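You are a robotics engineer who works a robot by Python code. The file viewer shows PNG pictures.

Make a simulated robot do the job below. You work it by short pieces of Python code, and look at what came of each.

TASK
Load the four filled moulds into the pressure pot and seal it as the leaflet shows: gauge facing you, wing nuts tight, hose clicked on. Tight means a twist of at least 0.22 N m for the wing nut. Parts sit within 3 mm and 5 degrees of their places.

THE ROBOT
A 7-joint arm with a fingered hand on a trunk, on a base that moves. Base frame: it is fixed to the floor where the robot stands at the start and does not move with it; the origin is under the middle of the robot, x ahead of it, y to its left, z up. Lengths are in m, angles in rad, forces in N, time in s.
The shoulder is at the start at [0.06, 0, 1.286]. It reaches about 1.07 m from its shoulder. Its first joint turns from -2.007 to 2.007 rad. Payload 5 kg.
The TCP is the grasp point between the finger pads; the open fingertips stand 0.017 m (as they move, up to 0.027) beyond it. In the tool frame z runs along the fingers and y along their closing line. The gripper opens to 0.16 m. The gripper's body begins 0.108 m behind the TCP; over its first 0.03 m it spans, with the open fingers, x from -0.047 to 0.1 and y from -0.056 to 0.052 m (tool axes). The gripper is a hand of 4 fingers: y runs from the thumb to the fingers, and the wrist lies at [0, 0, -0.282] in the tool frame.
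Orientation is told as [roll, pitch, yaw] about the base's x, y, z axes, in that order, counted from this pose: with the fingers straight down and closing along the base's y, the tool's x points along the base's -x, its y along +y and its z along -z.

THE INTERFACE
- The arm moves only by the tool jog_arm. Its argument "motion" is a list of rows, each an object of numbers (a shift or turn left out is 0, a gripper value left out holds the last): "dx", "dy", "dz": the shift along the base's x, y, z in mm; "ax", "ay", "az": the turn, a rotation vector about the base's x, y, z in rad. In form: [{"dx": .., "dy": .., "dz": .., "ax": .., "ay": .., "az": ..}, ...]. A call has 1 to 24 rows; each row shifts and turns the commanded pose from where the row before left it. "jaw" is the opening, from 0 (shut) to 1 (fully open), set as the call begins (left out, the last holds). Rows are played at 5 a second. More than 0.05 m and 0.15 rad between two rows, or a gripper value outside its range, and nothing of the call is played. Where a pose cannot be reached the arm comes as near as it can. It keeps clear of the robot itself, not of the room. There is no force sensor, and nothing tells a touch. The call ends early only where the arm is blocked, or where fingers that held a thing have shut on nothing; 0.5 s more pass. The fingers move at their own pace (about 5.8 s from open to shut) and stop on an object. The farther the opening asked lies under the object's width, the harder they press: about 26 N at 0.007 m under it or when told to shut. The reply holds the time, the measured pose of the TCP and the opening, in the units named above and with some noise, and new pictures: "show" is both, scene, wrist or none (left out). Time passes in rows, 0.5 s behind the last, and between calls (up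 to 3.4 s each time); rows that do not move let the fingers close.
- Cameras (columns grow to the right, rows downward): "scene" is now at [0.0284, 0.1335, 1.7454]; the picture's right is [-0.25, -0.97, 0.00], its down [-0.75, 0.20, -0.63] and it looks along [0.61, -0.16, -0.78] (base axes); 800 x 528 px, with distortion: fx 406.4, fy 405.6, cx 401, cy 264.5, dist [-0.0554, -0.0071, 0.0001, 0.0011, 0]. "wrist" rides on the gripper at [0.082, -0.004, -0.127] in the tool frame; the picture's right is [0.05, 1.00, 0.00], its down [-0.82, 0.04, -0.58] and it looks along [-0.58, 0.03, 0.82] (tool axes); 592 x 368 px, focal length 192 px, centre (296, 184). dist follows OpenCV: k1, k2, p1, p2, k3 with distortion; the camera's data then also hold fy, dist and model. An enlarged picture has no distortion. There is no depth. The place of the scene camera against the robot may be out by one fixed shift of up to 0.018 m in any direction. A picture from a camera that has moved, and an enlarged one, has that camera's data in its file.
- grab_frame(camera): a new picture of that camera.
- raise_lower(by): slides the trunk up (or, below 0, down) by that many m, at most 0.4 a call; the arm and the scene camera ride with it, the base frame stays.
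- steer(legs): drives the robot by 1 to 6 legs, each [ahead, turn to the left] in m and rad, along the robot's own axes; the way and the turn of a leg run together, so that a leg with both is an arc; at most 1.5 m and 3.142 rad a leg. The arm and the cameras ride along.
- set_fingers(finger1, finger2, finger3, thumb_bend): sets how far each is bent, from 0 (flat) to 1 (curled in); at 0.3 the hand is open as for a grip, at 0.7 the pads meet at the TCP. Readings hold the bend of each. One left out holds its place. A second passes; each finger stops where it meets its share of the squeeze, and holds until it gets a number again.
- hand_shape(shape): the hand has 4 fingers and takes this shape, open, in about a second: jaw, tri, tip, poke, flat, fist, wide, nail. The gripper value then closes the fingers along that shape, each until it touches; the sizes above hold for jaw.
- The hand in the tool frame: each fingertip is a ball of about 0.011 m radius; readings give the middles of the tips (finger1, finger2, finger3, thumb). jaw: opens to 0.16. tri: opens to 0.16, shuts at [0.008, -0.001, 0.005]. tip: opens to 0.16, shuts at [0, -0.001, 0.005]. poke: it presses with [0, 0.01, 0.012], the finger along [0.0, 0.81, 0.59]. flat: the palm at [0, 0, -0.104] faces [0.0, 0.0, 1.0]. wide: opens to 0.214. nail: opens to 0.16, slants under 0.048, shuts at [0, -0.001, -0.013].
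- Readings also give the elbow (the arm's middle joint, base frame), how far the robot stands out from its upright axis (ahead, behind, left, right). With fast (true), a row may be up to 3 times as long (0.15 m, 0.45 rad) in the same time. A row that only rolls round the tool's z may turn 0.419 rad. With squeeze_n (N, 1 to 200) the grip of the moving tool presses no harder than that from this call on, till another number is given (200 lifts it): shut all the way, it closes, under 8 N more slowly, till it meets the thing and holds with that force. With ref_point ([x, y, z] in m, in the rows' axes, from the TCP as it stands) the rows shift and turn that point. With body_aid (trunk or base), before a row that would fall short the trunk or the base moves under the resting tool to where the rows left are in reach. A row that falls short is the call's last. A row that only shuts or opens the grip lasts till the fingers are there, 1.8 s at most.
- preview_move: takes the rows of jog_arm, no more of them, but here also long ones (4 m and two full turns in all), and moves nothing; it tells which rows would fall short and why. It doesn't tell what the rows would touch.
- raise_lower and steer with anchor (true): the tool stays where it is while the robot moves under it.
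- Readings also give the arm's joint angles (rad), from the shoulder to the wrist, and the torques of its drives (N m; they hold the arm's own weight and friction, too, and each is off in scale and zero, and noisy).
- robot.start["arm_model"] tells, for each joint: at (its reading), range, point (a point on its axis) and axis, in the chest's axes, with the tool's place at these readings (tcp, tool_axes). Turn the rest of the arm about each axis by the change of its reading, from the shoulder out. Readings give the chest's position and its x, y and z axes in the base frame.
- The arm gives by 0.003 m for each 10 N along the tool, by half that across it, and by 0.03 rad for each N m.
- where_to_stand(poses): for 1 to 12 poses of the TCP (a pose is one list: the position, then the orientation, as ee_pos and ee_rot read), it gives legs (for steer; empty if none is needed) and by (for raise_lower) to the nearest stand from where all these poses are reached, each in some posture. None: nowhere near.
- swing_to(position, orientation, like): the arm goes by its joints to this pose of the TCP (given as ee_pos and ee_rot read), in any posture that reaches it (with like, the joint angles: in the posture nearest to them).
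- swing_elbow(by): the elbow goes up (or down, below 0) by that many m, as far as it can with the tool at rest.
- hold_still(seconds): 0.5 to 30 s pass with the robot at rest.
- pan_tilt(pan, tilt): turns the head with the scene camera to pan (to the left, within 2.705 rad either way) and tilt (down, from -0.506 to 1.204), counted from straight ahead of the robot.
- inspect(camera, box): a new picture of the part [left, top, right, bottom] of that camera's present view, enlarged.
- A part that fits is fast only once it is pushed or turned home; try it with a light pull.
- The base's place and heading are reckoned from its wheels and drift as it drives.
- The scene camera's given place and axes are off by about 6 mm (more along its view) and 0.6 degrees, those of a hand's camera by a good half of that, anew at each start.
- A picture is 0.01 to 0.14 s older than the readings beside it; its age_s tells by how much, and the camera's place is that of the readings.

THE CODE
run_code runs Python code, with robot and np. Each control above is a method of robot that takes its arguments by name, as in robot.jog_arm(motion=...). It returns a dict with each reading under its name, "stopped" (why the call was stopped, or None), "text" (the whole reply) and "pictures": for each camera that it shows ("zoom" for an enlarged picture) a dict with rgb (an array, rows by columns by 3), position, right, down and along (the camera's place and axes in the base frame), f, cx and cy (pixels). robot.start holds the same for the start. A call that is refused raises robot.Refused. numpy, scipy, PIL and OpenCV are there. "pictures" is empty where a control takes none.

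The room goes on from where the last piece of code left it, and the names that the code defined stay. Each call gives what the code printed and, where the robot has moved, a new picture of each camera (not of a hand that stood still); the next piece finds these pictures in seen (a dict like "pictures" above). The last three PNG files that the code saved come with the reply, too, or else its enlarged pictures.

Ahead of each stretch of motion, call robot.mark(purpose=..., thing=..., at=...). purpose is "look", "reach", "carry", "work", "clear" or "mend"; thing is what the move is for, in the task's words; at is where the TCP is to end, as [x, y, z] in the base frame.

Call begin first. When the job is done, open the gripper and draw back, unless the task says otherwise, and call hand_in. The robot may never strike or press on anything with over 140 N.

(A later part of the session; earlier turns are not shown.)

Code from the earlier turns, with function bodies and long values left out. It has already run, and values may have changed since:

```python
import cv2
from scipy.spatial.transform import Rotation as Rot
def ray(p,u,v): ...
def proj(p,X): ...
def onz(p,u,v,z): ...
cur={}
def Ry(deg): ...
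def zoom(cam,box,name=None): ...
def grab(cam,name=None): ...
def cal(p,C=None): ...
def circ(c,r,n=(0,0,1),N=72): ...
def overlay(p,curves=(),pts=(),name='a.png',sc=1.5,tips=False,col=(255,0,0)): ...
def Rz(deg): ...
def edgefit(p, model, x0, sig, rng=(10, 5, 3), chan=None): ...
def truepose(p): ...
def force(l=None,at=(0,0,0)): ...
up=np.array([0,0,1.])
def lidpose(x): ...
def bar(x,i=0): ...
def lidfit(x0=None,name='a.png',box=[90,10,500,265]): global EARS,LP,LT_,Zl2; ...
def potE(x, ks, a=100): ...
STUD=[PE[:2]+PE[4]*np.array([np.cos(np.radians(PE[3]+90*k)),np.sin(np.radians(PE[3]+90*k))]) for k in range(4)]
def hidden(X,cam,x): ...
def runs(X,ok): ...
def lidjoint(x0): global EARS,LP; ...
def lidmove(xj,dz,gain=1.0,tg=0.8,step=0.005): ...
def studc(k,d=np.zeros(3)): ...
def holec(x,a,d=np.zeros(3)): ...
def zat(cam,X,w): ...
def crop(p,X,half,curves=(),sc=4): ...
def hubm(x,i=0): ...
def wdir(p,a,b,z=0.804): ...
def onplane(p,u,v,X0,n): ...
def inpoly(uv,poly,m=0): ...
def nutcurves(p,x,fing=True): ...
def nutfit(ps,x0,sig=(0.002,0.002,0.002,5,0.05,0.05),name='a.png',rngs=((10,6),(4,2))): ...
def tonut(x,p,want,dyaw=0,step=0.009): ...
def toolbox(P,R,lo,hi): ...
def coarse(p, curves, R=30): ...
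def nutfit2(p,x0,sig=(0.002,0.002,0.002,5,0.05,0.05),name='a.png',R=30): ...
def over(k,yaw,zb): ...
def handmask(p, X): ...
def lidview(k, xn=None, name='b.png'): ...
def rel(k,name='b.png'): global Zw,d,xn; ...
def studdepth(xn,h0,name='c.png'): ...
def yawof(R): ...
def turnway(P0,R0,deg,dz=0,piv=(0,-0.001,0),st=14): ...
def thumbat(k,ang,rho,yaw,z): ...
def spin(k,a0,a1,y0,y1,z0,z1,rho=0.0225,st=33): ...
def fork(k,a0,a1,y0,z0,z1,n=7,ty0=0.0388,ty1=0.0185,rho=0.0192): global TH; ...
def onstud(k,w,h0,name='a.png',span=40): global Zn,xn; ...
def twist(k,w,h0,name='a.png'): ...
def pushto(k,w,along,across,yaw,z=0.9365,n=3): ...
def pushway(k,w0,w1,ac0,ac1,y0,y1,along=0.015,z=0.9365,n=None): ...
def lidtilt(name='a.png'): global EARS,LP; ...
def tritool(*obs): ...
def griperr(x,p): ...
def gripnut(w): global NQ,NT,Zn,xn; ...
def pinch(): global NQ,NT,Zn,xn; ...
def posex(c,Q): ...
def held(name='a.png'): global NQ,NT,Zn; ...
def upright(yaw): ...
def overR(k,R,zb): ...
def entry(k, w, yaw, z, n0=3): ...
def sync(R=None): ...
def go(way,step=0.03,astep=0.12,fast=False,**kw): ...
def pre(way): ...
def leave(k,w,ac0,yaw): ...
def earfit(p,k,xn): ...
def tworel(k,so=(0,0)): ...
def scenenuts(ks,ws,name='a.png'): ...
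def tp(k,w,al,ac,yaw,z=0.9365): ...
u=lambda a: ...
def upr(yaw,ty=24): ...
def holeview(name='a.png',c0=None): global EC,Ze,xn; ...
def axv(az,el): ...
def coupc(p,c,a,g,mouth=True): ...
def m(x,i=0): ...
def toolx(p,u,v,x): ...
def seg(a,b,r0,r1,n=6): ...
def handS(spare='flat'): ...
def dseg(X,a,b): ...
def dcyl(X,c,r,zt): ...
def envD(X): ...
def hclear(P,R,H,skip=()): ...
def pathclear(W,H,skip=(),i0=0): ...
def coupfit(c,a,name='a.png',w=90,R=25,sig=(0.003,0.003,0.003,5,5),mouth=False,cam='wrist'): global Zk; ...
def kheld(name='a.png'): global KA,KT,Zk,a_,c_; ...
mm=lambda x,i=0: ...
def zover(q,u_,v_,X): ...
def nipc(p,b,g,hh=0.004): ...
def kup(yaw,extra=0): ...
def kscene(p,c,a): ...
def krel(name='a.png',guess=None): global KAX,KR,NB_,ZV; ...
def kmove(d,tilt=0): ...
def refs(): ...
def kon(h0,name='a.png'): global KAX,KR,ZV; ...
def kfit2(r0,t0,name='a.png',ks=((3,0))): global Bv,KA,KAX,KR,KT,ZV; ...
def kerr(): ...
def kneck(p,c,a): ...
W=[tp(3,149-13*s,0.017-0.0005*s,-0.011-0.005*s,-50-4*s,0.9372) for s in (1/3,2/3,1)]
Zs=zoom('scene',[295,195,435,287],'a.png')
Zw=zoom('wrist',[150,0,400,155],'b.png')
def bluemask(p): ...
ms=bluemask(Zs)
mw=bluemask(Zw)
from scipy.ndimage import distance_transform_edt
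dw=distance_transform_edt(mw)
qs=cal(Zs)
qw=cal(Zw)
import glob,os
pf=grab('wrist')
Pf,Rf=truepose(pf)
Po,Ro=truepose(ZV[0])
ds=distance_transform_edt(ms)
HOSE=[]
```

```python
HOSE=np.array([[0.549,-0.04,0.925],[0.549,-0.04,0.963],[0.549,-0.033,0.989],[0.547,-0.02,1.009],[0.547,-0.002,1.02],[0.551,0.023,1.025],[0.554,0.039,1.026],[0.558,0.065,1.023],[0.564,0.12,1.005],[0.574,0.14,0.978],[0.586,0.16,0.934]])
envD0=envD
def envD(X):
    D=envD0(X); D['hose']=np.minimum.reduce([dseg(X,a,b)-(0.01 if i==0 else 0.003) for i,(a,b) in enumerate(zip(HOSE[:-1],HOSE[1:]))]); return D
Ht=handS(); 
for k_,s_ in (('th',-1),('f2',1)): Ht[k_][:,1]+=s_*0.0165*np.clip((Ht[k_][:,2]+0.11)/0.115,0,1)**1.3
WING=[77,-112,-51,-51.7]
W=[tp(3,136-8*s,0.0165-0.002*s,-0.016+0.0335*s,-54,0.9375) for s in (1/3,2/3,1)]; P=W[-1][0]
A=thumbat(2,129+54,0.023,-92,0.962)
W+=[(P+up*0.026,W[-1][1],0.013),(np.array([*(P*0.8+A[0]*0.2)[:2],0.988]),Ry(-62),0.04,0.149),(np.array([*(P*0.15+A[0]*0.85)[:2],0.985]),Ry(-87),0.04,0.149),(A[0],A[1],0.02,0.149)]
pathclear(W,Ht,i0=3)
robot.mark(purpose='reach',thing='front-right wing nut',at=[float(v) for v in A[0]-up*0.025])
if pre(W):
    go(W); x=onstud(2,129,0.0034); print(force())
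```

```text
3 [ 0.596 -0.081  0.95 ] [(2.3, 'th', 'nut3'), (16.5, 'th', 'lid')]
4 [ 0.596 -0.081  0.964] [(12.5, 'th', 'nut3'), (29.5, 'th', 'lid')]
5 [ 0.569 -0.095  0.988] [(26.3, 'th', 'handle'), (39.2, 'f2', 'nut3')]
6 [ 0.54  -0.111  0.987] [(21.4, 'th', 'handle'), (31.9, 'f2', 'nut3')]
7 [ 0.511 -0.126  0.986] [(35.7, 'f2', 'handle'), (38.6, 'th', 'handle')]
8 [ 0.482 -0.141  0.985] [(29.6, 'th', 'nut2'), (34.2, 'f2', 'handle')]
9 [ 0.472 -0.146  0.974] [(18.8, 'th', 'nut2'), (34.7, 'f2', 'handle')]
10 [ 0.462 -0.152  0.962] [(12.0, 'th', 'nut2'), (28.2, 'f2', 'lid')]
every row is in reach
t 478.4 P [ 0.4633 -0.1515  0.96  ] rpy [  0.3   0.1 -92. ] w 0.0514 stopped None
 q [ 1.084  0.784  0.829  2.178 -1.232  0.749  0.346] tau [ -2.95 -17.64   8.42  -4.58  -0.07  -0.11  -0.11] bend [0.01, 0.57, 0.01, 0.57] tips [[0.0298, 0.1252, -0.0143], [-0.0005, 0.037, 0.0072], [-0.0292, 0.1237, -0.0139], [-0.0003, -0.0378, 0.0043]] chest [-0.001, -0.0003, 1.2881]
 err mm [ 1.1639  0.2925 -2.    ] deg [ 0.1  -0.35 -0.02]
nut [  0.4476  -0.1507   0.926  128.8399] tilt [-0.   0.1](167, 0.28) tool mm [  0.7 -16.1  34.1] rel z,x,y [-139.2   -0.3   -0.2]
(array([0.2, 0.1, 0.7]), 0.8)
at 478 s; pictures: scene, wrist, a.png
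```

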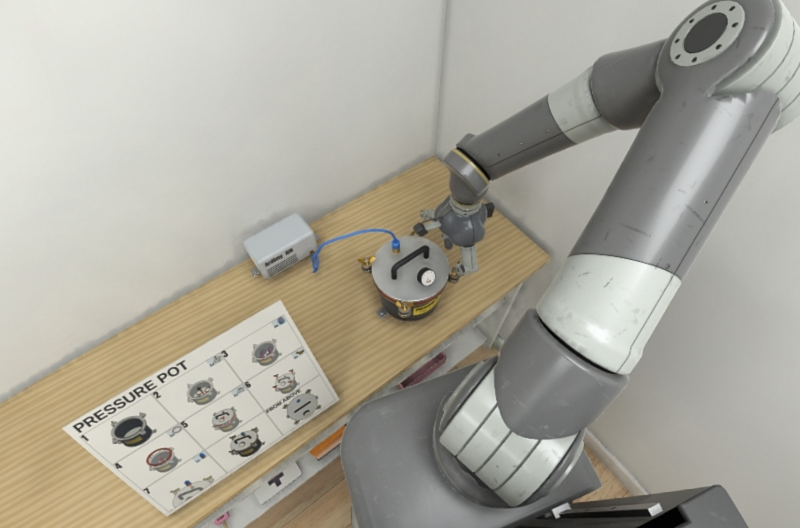

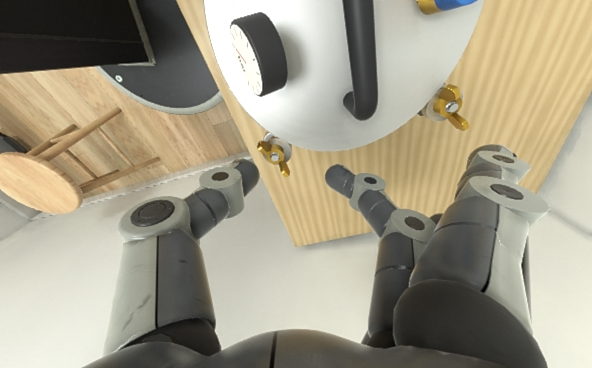

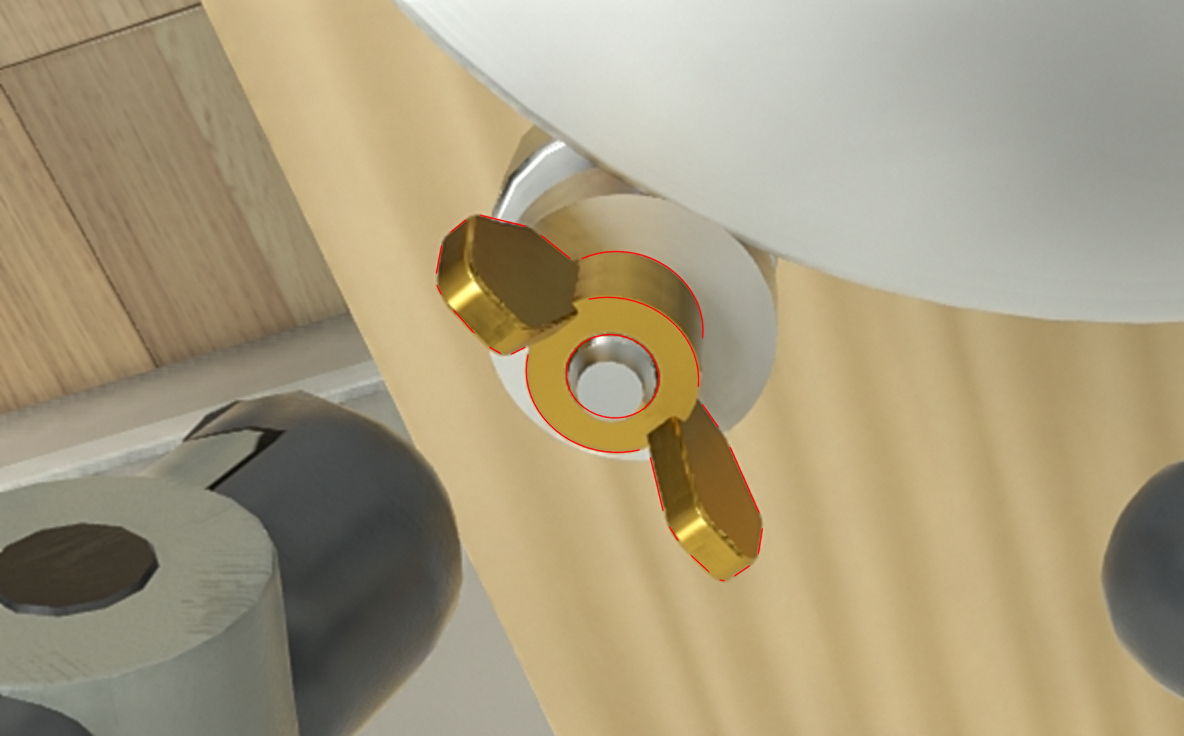

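```python
W=[tp(2,129,0.0135,0.018,-92,0.95),tp(2,129,0.014,0.017,-92,0.938)]+[tp(2,129-5*s,0.014,0.017-0.0215*s,-92,0.9375) for s in (1/3,2/3,1)]
robot.mark(purpose='work',thing='front-right wing nut',at=[float(v) for v in W[-1][0]])
if pre(W):
    go(W); t=twist(2,124,0.0034)
```

```text
every row is in reach
t 479.8 P [ 0.4762 -0.1466  0.9374] rpy [ -0.4  -0.5 -90.9] w 0.0594 stopped None
 q [ 0.993  0.843  0.77   2.128 -1.271  0.749  0.382] tau [-11.65 -13.1   19.03  -3.47   2.37  -4.51   0.86] bend [0.01, 0.57, 0.01, 0.54] tips [[0.0298, 0.1252, -0.0143], [-0.0005, 0.037, 0.0072], [-0.0292, 0.1237, -0.0139], [-0.0003, -0.0473, 0.0051]] chest [-0.0012, -0.0016, 1.2872]
 err mm [ -4.8065 -10.1341  -0.1   ] deg [-0.45  0.41  1.07]
nut [  0.4473  -0.1503   0.9254 128.2469] tilt [-0.7  0.1](134, 0.38) tool mm [ -5.3 -27.5  10.9] rel z,x,y [-141.     0.5   -0.4]
wing 128.2 thumb along 16.3 across 12.1 z 6.0 F [-11.9 -19.9   7.8] 1.3 Fn 21.7 twist 0.371
at 480 s; pictures: scene, wrist, a.png
```

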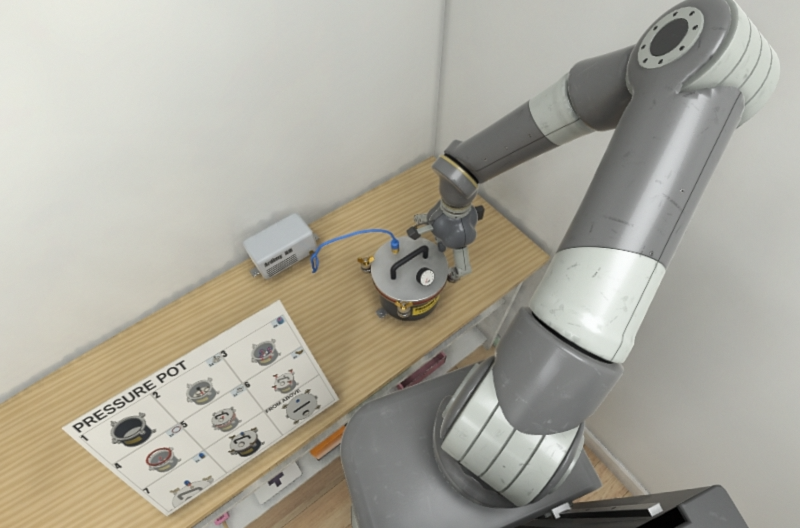

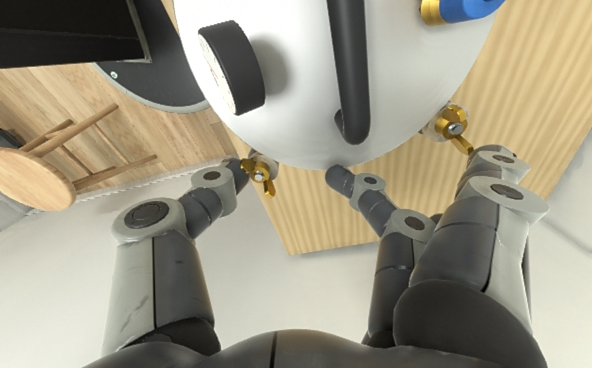

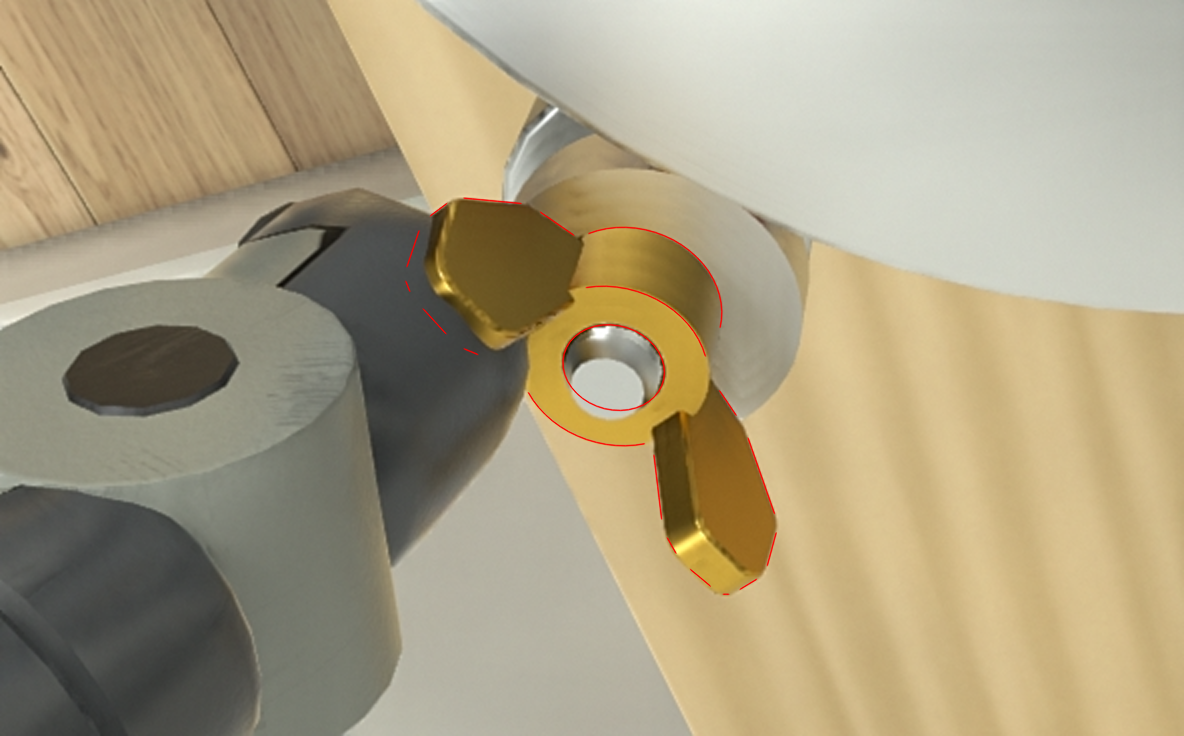

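```python
W=[tp(2,124+4*s,0.014,-0.0045+0.022*s,-92,0.9375) for s in (0.5,1)]; P=W[-1][0]
A=tp(0,77,0.0145,0.018,-95,0.962); print(A[0])
W+=[(P+up*0.026,W[-1][1],0.013),(np.array([0.50,-0.125,0.995]),Ry(-91),0.04),(np.array([0.547,-0.06,1.005]),Ry(-91),0.04),(np.array([0.558,0.025,0.99]),Ry(-94),0.035),(A[0],A[1],0.02,0.149)]
Wp=[tp(0,77,0.0145,0.018,-95,0.95),tp(0,77,0.0155,0.017,-95,0.938)]+[tp(0,77-10*s,0.0155+0.002*s,0.017-0.024*s,-95,0.9378) for s in (1/3,2/3,1)]
pathclear(W,Ht,i0=3); pathclear(W+Wp,Ht,skip=[('th','nut0'),('th','lid'),('f2','lid')],i0=14)
robot.mark(purpose='reach',thing='back-left wing nut',at=[float(v) for v in A[0]-up*0.025]); pre(W)
```

```text
[0.567 0.051 0.962]
3 [ 0.463 -0.15   0.964] [(12.5, 'th', 'nut2'), (29.6, 'f2', 'lid')]
4 [ 0.481 -0.138  0.979] [(24.1, 'th', 'nut2'), (30.8, 'f2', 'handle')]
5 [ 0.5   -0.125  0.995] [(35.9, 'th', 'gauge'), (37.5, 'f2', 'handle')]
6 [ 0.516 -0.103  0.998] [(27.5, 'th', 'handle'), (32.3, 'th', 'gauge')]
7 [ 0.531 -0.082  1.002] [(20.6, 'th', 'handle'), (35.5, 'f2', 'hose')]
8 [ 0.547 -0.06   1.005] [(25.0, 'th', 'handle'), (30.9, 'f2', 'hose')]
9 [ 0.551 -0.032  1.   ] [(20.0, 'th', 'hose'), (24.0, 'f2', 'hose')]
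10 [ 0.554 -0.003  0.995] [(22.1, 'th', 'hose'), (31.6, 'th', 'handle')]
11 [0.558 0.025 0.99 ] [(26.3, 'th', 'hose'), (38.0, 'th', 'nut0')]
12 [0.563 0.038 0.976] [(24.5, 'th', 'nut0'), (30.1, 'th', 'hose')]
13 [0.567 0.051 0.962] [(11.6, 'th', 'nut0'), (25.1, 'th', 'hose')]
14 [0.567 0.051 0.95 ] [(20.2, 'th', 'hose'), (28.4, 'palm', 'hose')]
15 [0.568 0.052 0.938] [(14.4, 'th', 'hose'), (17.2, 'palm', 'hose')]
16 [0.577 0.051 0.938] [(6.1, 'th', 'hose'), (16.3, 'palm', 'hose')]
17 [0.586 0.049 0.938] [(-1.4, 'th', 'hose'), (14.8, 'palm', 'hose')]
18 [0.595 0.046 0.938] [(-10.0, 'th', 'hose'), (15.0, 'palm', 'hose')]
every row is in reach
at 480 s; pictures: scene, wrist
```

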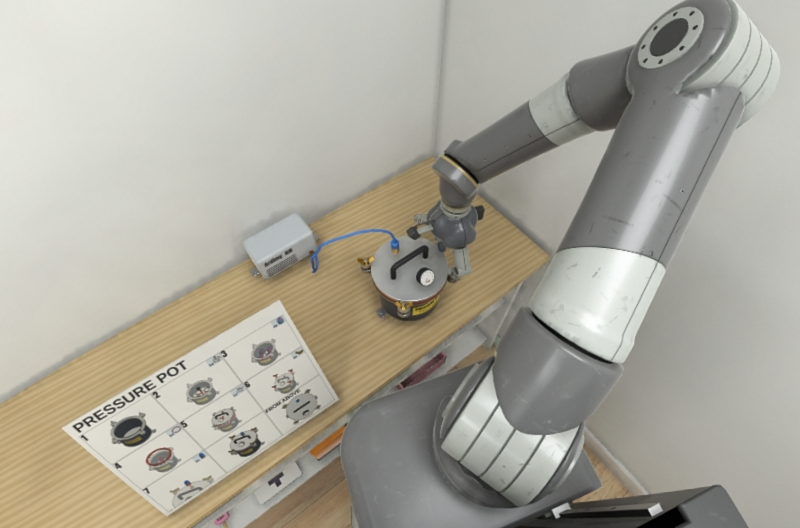

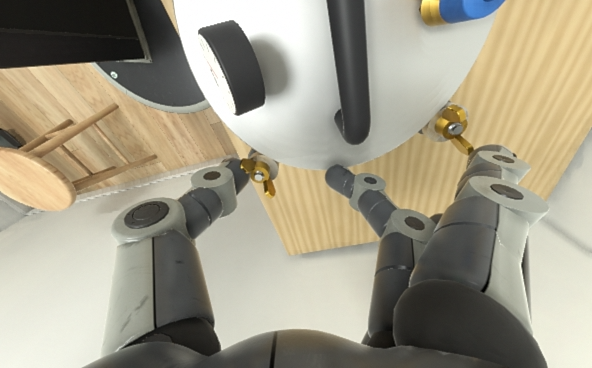

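```python
QL=Rot.from_rotvec([0,-np.radians(8),0]).as_matrix(); TT=np.array([0,-0.0388,0.0045])
def ln(w): return (w[0]+w[1]@TT-QL@w[1]@TT,QL@w[1],0.05,0.149)
A=ln(tp(0,77,0.0145,0.018,-97,0.962)); W[-2]=(np.array([0.557,0.025,0.992]),QL@Ry(-95),0.035,0.16); W[-1]=(A[0],A[1],0.02,0.149)
Wp=[ln(w) for w in [tp(0,77,0.0145,0.018,-97,0.95),tp(0,77,0.0155,0.017,-97,0.938)]+[tp(0,77-8*s,0.0155+0.002*s,0.017-0.022*s,-97,0.9378) for s in (1/3,2/3,1)]]
pathclear(W+Wp,Ht,skip=[('th','nut0'),('th','lid'),('f2','lid')],i0=7)
if pre(W):
    go(W); x=onstud(0,77,0.0034); print(force())
```

```text
7 [ 0.531 -0.082  1.002] [(20.6, 'th', 'handle'), (35.5, 'f2', 'hose')]
8 [ 0.547 -0.06   1.005] [(25.0, 'th', 'handle'), (30.9, 'f2', 'hose')]
9 [ 0.55  -0.032  1.001] [(20.2, 'th', 'hose'), (24.1, 'f2', 'hose')]
10 [ 0.554 -0.003  0.996] [(24.3, 'th', 'hose'), (30.4, 'th', 'handle')]
11 [0.557 0.025 0.992] [(31.1, 'th', 'hose'), (38.4, 'f2', 'hose')]
12 [0.561 0.037 0.98 ] [(35.9, 'th', 'hose'), (42.3, 'f2', 'hose')]
13 [0.566 0.05  0.967] [(35.1, 'th', 'hose'), (38.4, 'f2', 'hose')]
14 [0.566 0.05  0.955] [(30.9, 'palm', 'hose'), (31.6, 'f2', 'hose')]
15 [0.567 0.05  0.943] [(18.9, 'palm', 'hose'), (26.0, 'f2', 'hose')]
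16 [0.575 0.05  0.943] [(18.5, 'palm', 'hose'), (19.5, 'th', 'hose')]
17 [0.583 0.048 0.943] [(11.7, 'th', 'hose'), (19.8, 'palm', 'hose')]
18 [0.591 0.046 0.943] [(4.1, 'th', 'hose'), (16.5, 'palm', 'hose')]
every row is in reach
t 483.5 P [0.5661 0.0494 0.9675] rpy [  8.    1.1 -96.9] w 0.051 stopped None
 q [ 0.571  0.815  0.805  2.056 -1.326  0.712  0.963] tau [ -2.27 -20.4    8.91  -5.38  -0.14  -0.37  -0.17] bend [0.01, 0.57, 0.01, 0.57] tips [[0.0298, 0.1252, -0.0143], [-0.0005, 0.037, 0.0072], [-0.0292, 0.1237, -0.0139], [0.0005, -0.0378, 0.0045]] chest [0.0, 0.0005, 1.2875]
 err mm [ 0.1953 -0.2837  0.1841] deg [ 0.17 -0.04 -0.01]
nut [ 0.5434  0.0351  0.9265 77.191 ] tilt [-0.  0.](129, 0.32) tool mm [-17.5 -26.6  37.2] rel z,x,y [174.3  -7.9  -1.2]
(array([-0. ,  0.1, -0.3]), 2.4)
at 484 s; pictures: scene, wrist, a.png
```

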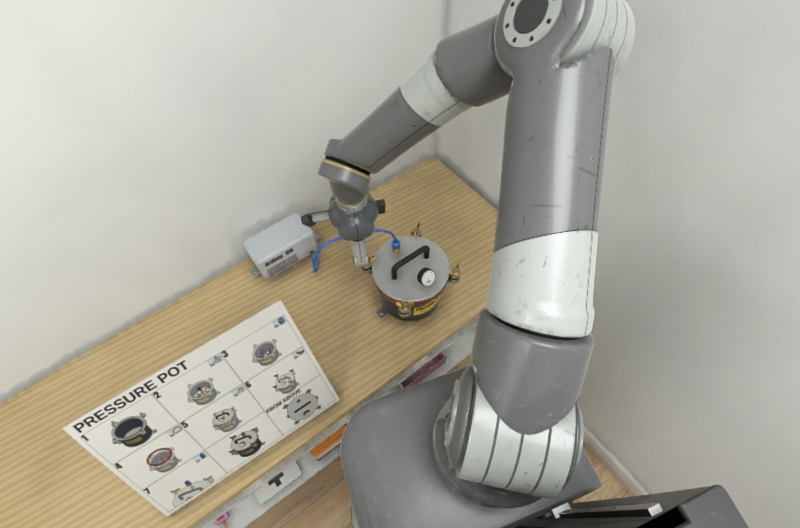

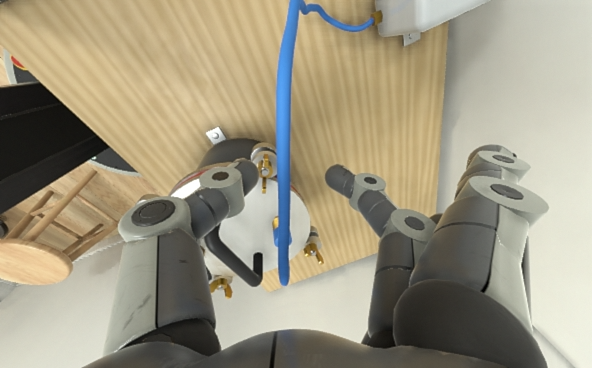

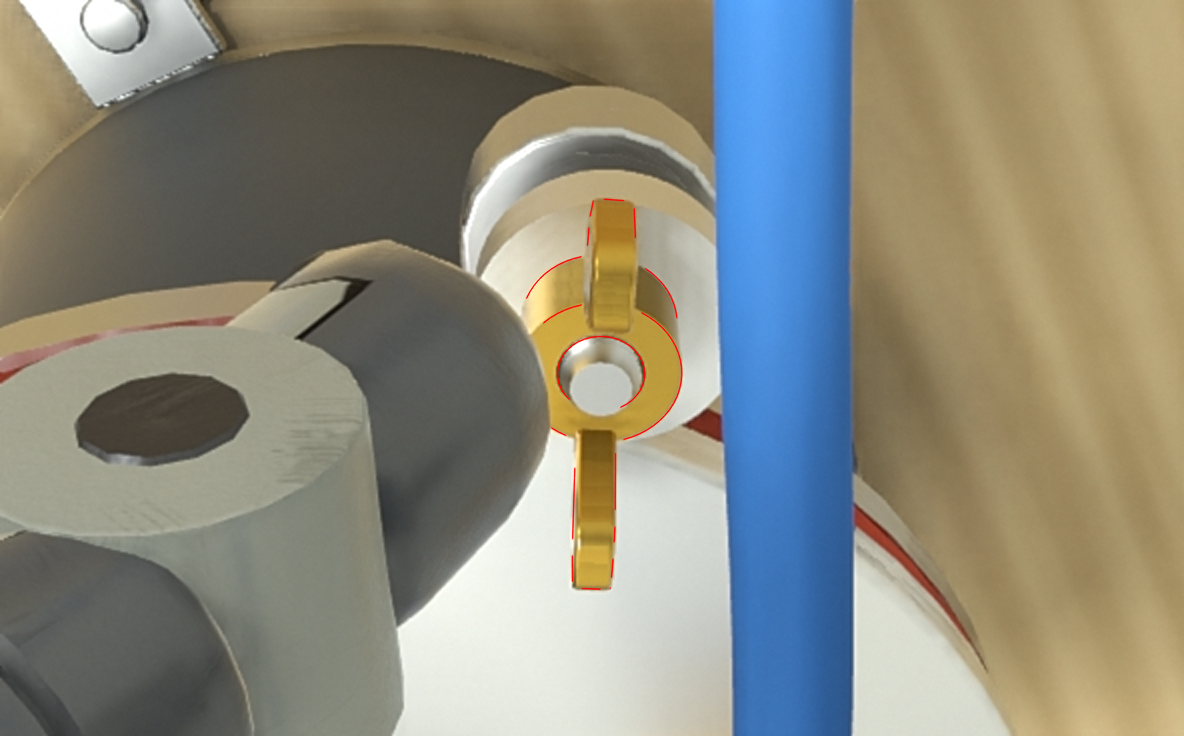

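```python
robot.mark(purpose='work',thing='back-left wing nut',at=[float(v) for v in Wp[-1][0]])
if pre(Wp):
    go(Wp); t=twist(0,70,0.0034); scenenuts([0],[70],'b.png')
```

```text
every row is in reach
t 485.0 P [0.5824 0.0467 0.9428] rpy [  7.2   1.3 -97. ] w 0.061 stopped None
 q [ 0.534  0.888  0.761  1.979 -1.326  0.717  0.927] tau [ -0.23 -23.28   7.08 -13.39  -2.59  -2.12  -0.27] bend [0.01, 0.57, 0.01, 0.53] tips [[0.0298, 0.1252, -0.0143], [-0.0005, 0.037, 0.0072], [-0.0292, 0.1237, -0.0139], [0.0, -0.049, 0.006]] chest [-0.0022, 0.0016, 1.2884]
 err mm [-8.7209  0.648  -0.3159] deg [ 0.43  0.67 -0.05]
nut [ 0.542   0.0361  0.926  83.178 ] tilt [-0.   1.1](53, 0.23) tool mm [-16.3 -37.1  13.1] rel z,x,y [-179.4   -8.    -1.5]
wing 83.2 thumb along 16.3 across 12.6 z 6.0 F [-14.2   4.1   7.4] 2.3 Fn 14.6 twist 0.233
nut [ 0.5422  0.0363  0.9271 77.8039] tilt [-0.2 -0.9](74, 0.36)
at 486 s; pictures: scene, wrist, a.png, b.png
```

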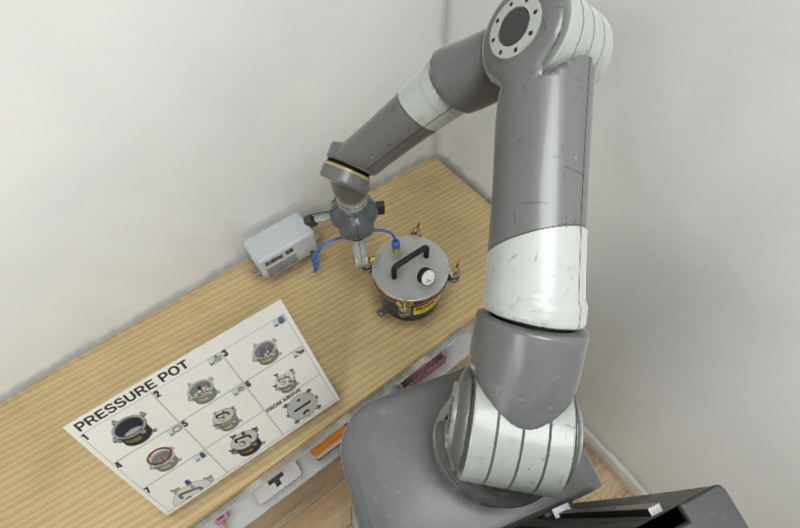

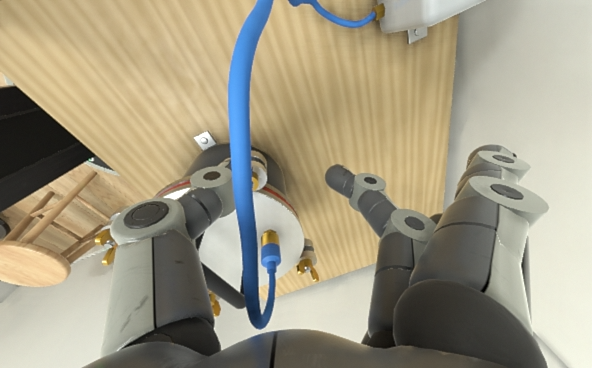

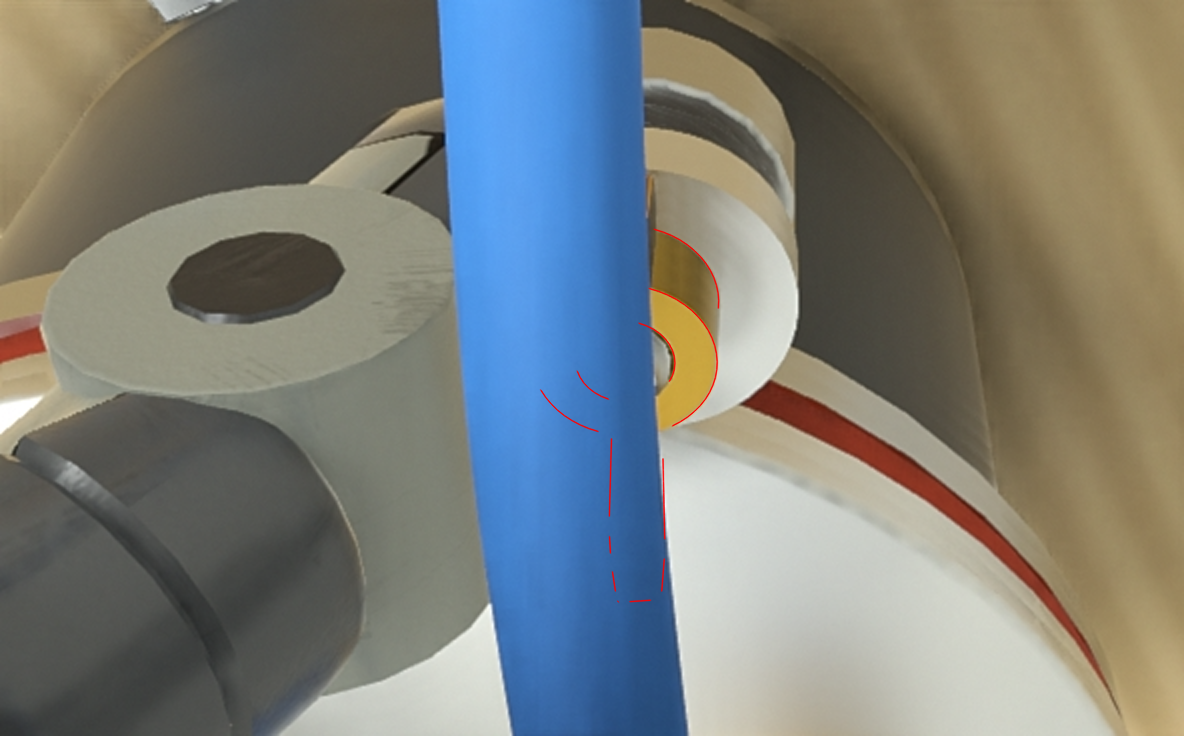

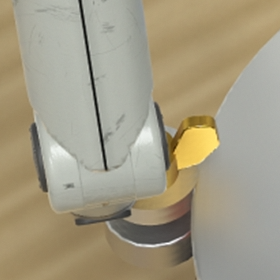

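```python
def wing0(name='b.png'):
    p=zat('scene',[*STUD[1],0.927],66); c=np.array([*STUD[1],0.927]); x=np.array([*c,-112,0,0]); L=[c+X@lidpose(x)[1].T for X in nutcurves(p,x)]; d=coarse(p,L,30); d,e=edgefit(p,lambda x,i=0:[l+x for l in L],d,[0.0001]*3,rng=(4,2))
    p=zat('scene',[*STUD[0],0.927],66); c=np.array([*STUD[0],0.927])+d+[0.0001,0.0005,0]; S=[]
    for w in (60,66,72,78):
        x=np.array([*c,w,0,0]); L=[X for X in nutcurves(p,x) if X[:,0].mean()<-0.009]
        m=lambda y,i=0:[c+X@Rz(y[0]).T for X in L]; y,e=edgefit(p,m,[w],[5],rng=(4,3,2)); S.append((e[0]-20*e[1],y[0],e,m(y)))
    s=max(S,key=lambda s:s[0]); overlay(p,s[3]+[circ(c,0.008)],name=name,sc=1.4); print('wing',[(round(a[1],1),a[2]) for a in S]); w=s[1]
    P_,R_=truepose(grab('wrist')); t=np.array(cur['fingertips'][3]); T=P_+R_@t-[0.5425,0.0358,0.927]; F,q=force(at=t); C=u(w)*min(T@u(w),0.0195)+u(w+90)*0.002
    print('along',round(T@u(w)*1000,1),'across',round(T@u(w+90)*1000,1),F,q,'twist',round(np.cross(C,F)[2],3)); return w
w=wing0('a.png')
Wp=[ln(tp(0,69-4*s,0.0175,-0.005-0.0035*s,-97-2*s,0.9378)) for s in (0.5,1)]
go(Wp); w=wing0()
```

```text
wing [(np.float64(58.0), (5, 0.76)), (np.float64(64.8), (12, 0.5)), (np.float64(76.8), (33, 0.5)), (np.float64(77.0), (27, 0.31))]
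along 15.0 across 14.8 [-14.2   4.1   7.4] 2.3 twist 0.22
t 486.5 P [0.5795 0.0458 0.9437] rpy [  6.9   1.5 -98.8] w 0.056 stopped None
 q [ 0.536  0.89   0.757  1.981 -1.319  0.714  0.951] tau [  2.29 -28.99   6.45 -21.82  -4.73  -4.22  -0.3 ] bend [0.01, 0.57, 0.01, 0.55] tips [[0.0298, 0.1252, -0.0143], [-0.0005, 0.037, 0.0072], [-0.0292, 0.1237, -0.0139], [0.0003, -0.0446, 0.0049]] chest [-0.004, 0.0005, 1.2886]
 err mm [-15.5943   3.3668   0.6104] deg [0.39 0.92 0.1 ]
wing [(np.float64(62.2), (12, 0.82)), (np.float64(62.7), (10, 0.46)), (np.float64(73.4), (32, 0.5)), (np.float64(73.5), (27, 0.46))]
along 15.0 across 11.5 [-28.9   7.2   7.3] 3.5 twist 0.45
at 487 s; pictures: scene, wrist, a.png, b.png
```

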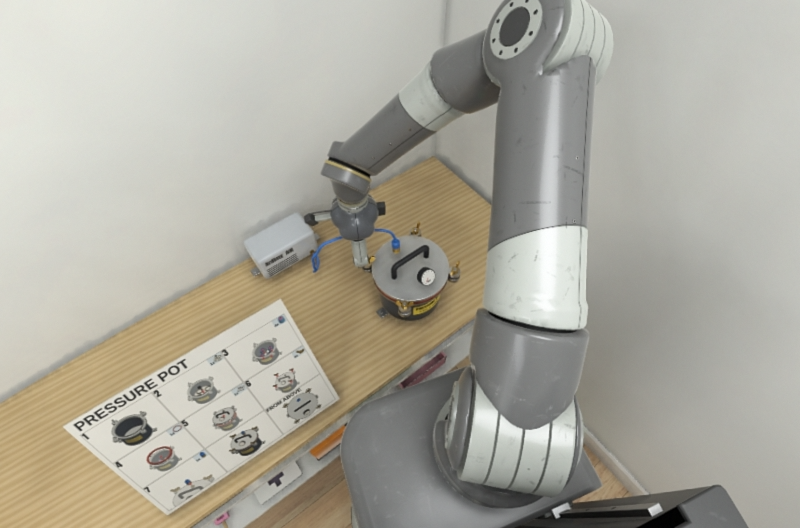

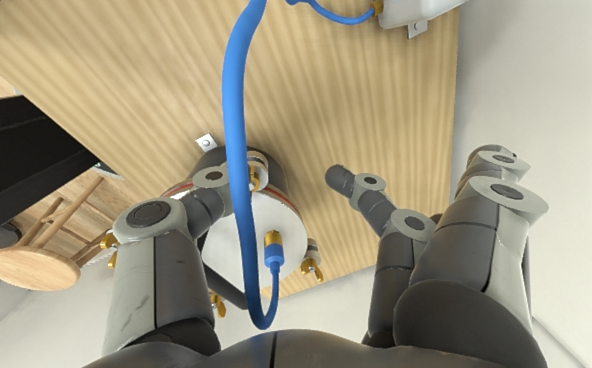

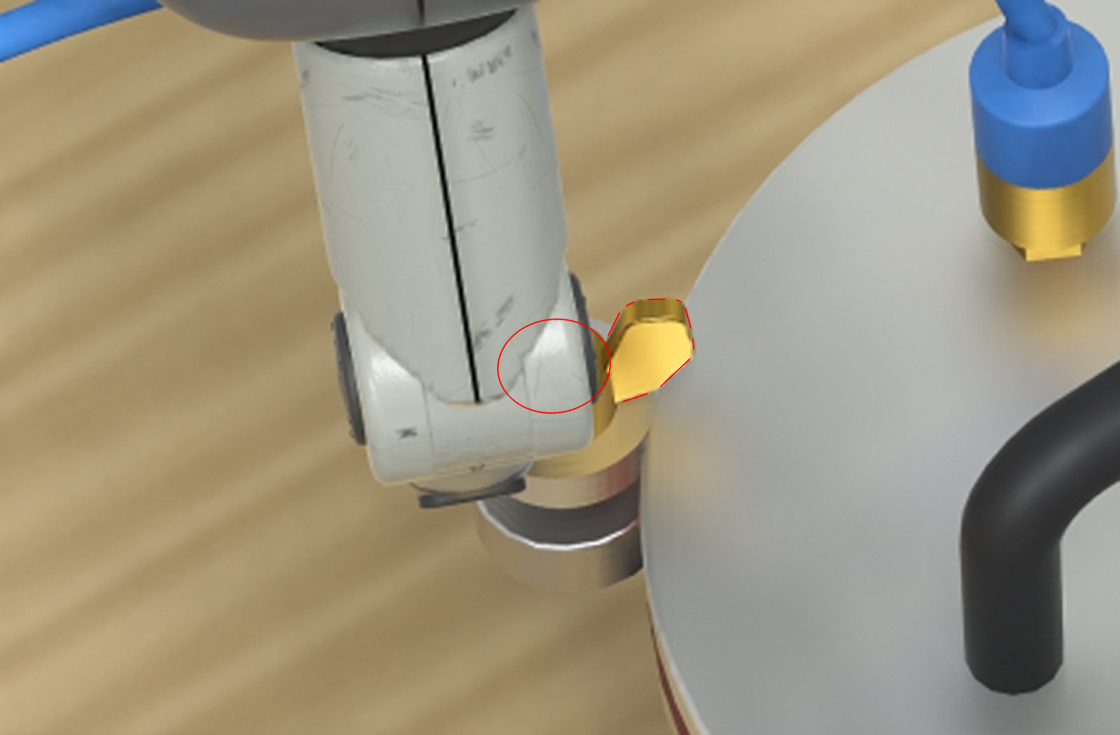

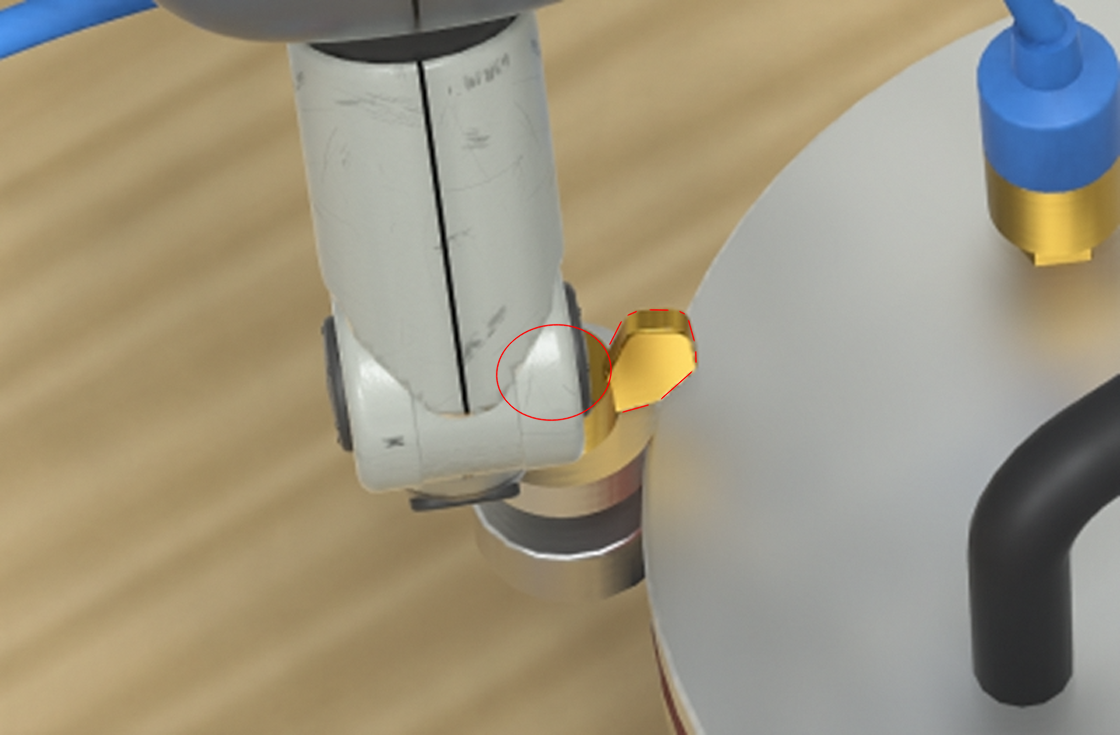

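```python
WING=[73.5,-112,-52,-51.7]
W=[ln(tp(0,65+8.5*s,0.0175-0.003*s,-0.0085+0.026*s,-99,0.9378)) for s in (1/3,2/3,1)]; P=W[-1][0]
A=tp(1,-112,0.0135,0.018,8,0.962); print(A[0])
W+=[(P+up*0.026,W[-1][1],0.013),(np.array([0.553,0.045,1.068]),Ry(-85),0.035,0.2),(np.array([0.48,0.03,1.072]),Ry(-35),0.035,0.22),(A[0]+[0.012,0.003,0.06],Ry(0),0.035,0.22),(A[0],A[1],0.022,0.149)]
Wp=[tp(1,-112,0.0135,0.018,8,0.95),tp(1,-112,0.0135,0.017,8,0.938)]+[tp(1,-112-4*s,0.0135,0.017-0.019*s,8,0.9375) for s in (1/3,2/3,1)]
pathclear(W+Wp,Ht,skip=[('th','nut0'),('th','nut1'),('th','lid'),('f2','lid')],i0=3)
robot.mark(purpose='reach',thing='front-left wing nut',at=[float(v) for v in A[0]-up*0.025]); pre(W)
```

```text
[0.408  0.0108 0.962 ]
3 [0.567 0.049 0.956] [(30.5, 'th', 'hose'), (31.5, 'palm', 'hose')]
4 [0.567 0.049 0.969] [(34.1, 'th', 'hose'), (40.5, 'f2', 'hose')]
5 [0.563 0.048 1.002] [(24.4, 'th', 'hose'), (36.1, 'f2', 'hose')]
6 [0.558 0.046 1.035] [(19.2, 'th', 'hose'), (24.9, 'f2', 'hose')]
7 [0.553 0.045 1.068] [(35.9, 'f2', 'hose'), (38.5, 'th', 'hose')]
8 [0.535 0.041 1.069] [(26.6, 'f2', 'hose'), (50.5, 'th', 'hose')]
9 [0.516 0.038 1.07 ] [(26.5, 'f2', 'hose'), (62.9, 'th', 'hose')]
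10 [0.498 0.034 1.071] [(37.4, 'f2', 'hose'), (70.0, 'f1', 'hose')]
11 [0.48  0.03  1.072] [(55.4, 'f2', 'hose'), (64.4, 'f3', 'hose')]
12 [0.46  0.025 1.055] [(55.7, 'f3', 'hose'), (71.1, 'f2', 'hose')]
13 [0.44  0.019 1.039] [(69.6, 'f1', 'leaf'), (70.4, 'th', 'gauge')]
14 [0.42  0.014 1.022] [(55.2, 'th', 'gauge'), (66.2, 'f1', 'leaf')]
15 [0.416 0.013 1.002] [(40.3, 'th', 'gauge'), (58.0, 'th', 'handle')]
16 [0.412 0.012 0.982] [(28.4, 'th', 'gauge'), (43.8, 'f2', 'nut1')]
17 [0.408 0.011 0.962] [(20.8, 'th', 'gauge'), (30.4, 'f2', 'nut1')]
18 [0.408 0.011 0.95 ] [(15.9, 'th', 'gauge'), (25.5, 'f2', 'nut1')]
19 [0.407 0.011 0.938] [(12.2, 'th', 'gauge'), (24.0, 'f2', 'nut1')]
20 [0.401 0.013 0.937] [(17.1, 'th', 'gauge'), (27.4, 'f2', 'nut1')]
21 [0.395 0.016 0.937] [(22.6, 'th', 'gauge'), (31.6, 'f2', 'nut1')]
22 [0.389 0.019 0.937] [(27.8, 'th', 'gauge'), (36.5, 'f2', 'nut1')]
every row is in reach
at 487 s; pictures: scene, wrist
```

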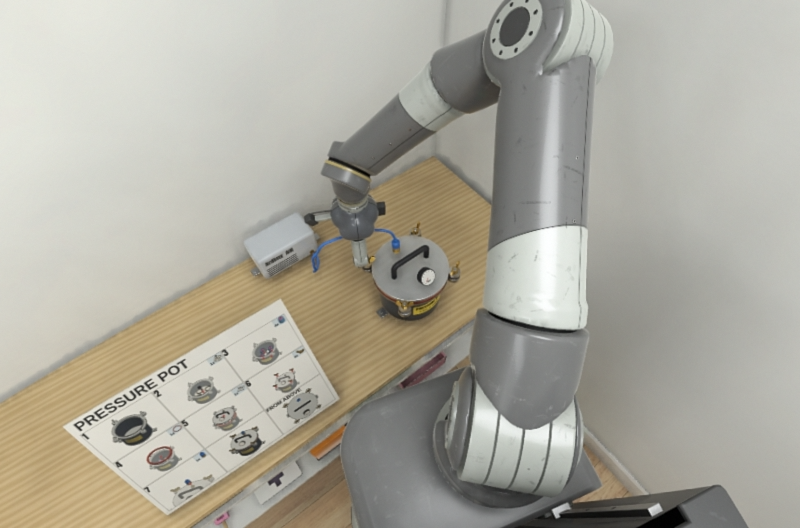

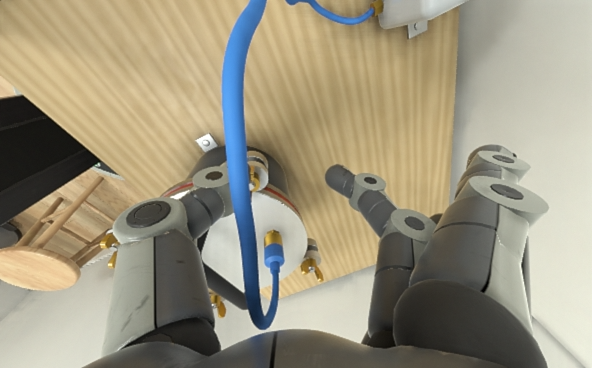

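```python
go(W,fast=True); x=onstud(1,-112,0.0034,'b.png'); print(force())
if np.linalg.norm(x[:2]-STUD[1])<0.003 and pre(Wp):
    robot.mark(purpose='work',thing='front-left wing nut',at=[float(v) for v in Wp[-1][0]])
    go(Wp); t=twist(1,-116,0.0034)
```

```text
t 490.6 P [0.4062 0.0084 0.9594] rpy [0.5 0.5 8. ] w 0.0517 stopped None
 q [ 0.932  0.834  1.035  2.412 -1.52   0.831 -0.787] tau [ -2.56 -15.2    8.9   -2.48   0.13  -0.29  -0.05] bend [0.01, 0.57, 0.01, 0.57] tips [[0.0298, 0.1252, -0.0143], [-0.0005, 0.037, 0.0072], [-0.0292, 0.1237, -0.0139], [-0.0002, -0.038, 0.0041]] chest [0.0, 0.0, 1.2873]
 err mm [-1.7975 -2.4343 -2.6   ] deg [ 0.45  0.53 -0.04]
nut [   0.4006   -0.0072    0.9278 -111.9211] tilt [ 0.  -0.1](176, 0.27) tool mm [  6.7 -16.8  33.8] rel z,x,y [-120.    -0.4   -0.5]
(array([ 0.1, -0.6,  0.5]), 1.8)
every row is in reach
t 492.1 P [0.3991 0.0175 0.9378] rpy [ 0.3 -0.4  9.5] w 0.0565 stopped None
 q [ 0.873  0.871  0.974  2.44  -1.651  0.798 -0.66 ] tau [-3.54 -9.36  4.74 11.81  4.42  2.16  0.9 ] bend [0.01, 0.57, 0.01, 0.55] tips [[0.0298, 0.1252, -0.0143], [-0.0005, 0.037, 0.0072], [-0.0292, 0.1237, -0.0139], [0.0, -0.0448, 0.0051]] chest [0.0023, 0.0, 1.2869]
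 err mm [10.4502 -1.3372  0.3   ] deg [ 0.4  -0.34  1.45]
nut [   0.4033   -0.009     0.9267 -112.2937] tilt [-0.  -0.1](136, 0.48) tool mm [  1.5 -26.3  11.5] rel z,x,y [-121.8   -0.1    0.3]
wing -112.3 thumb along 15.0 across 11.0 z 6.3 F [21.5 -2.8  2.3] 3.3 Fn 21.0 twist 0.325
at 492 s; pictures: scene, wrist, b.png, a.png
```

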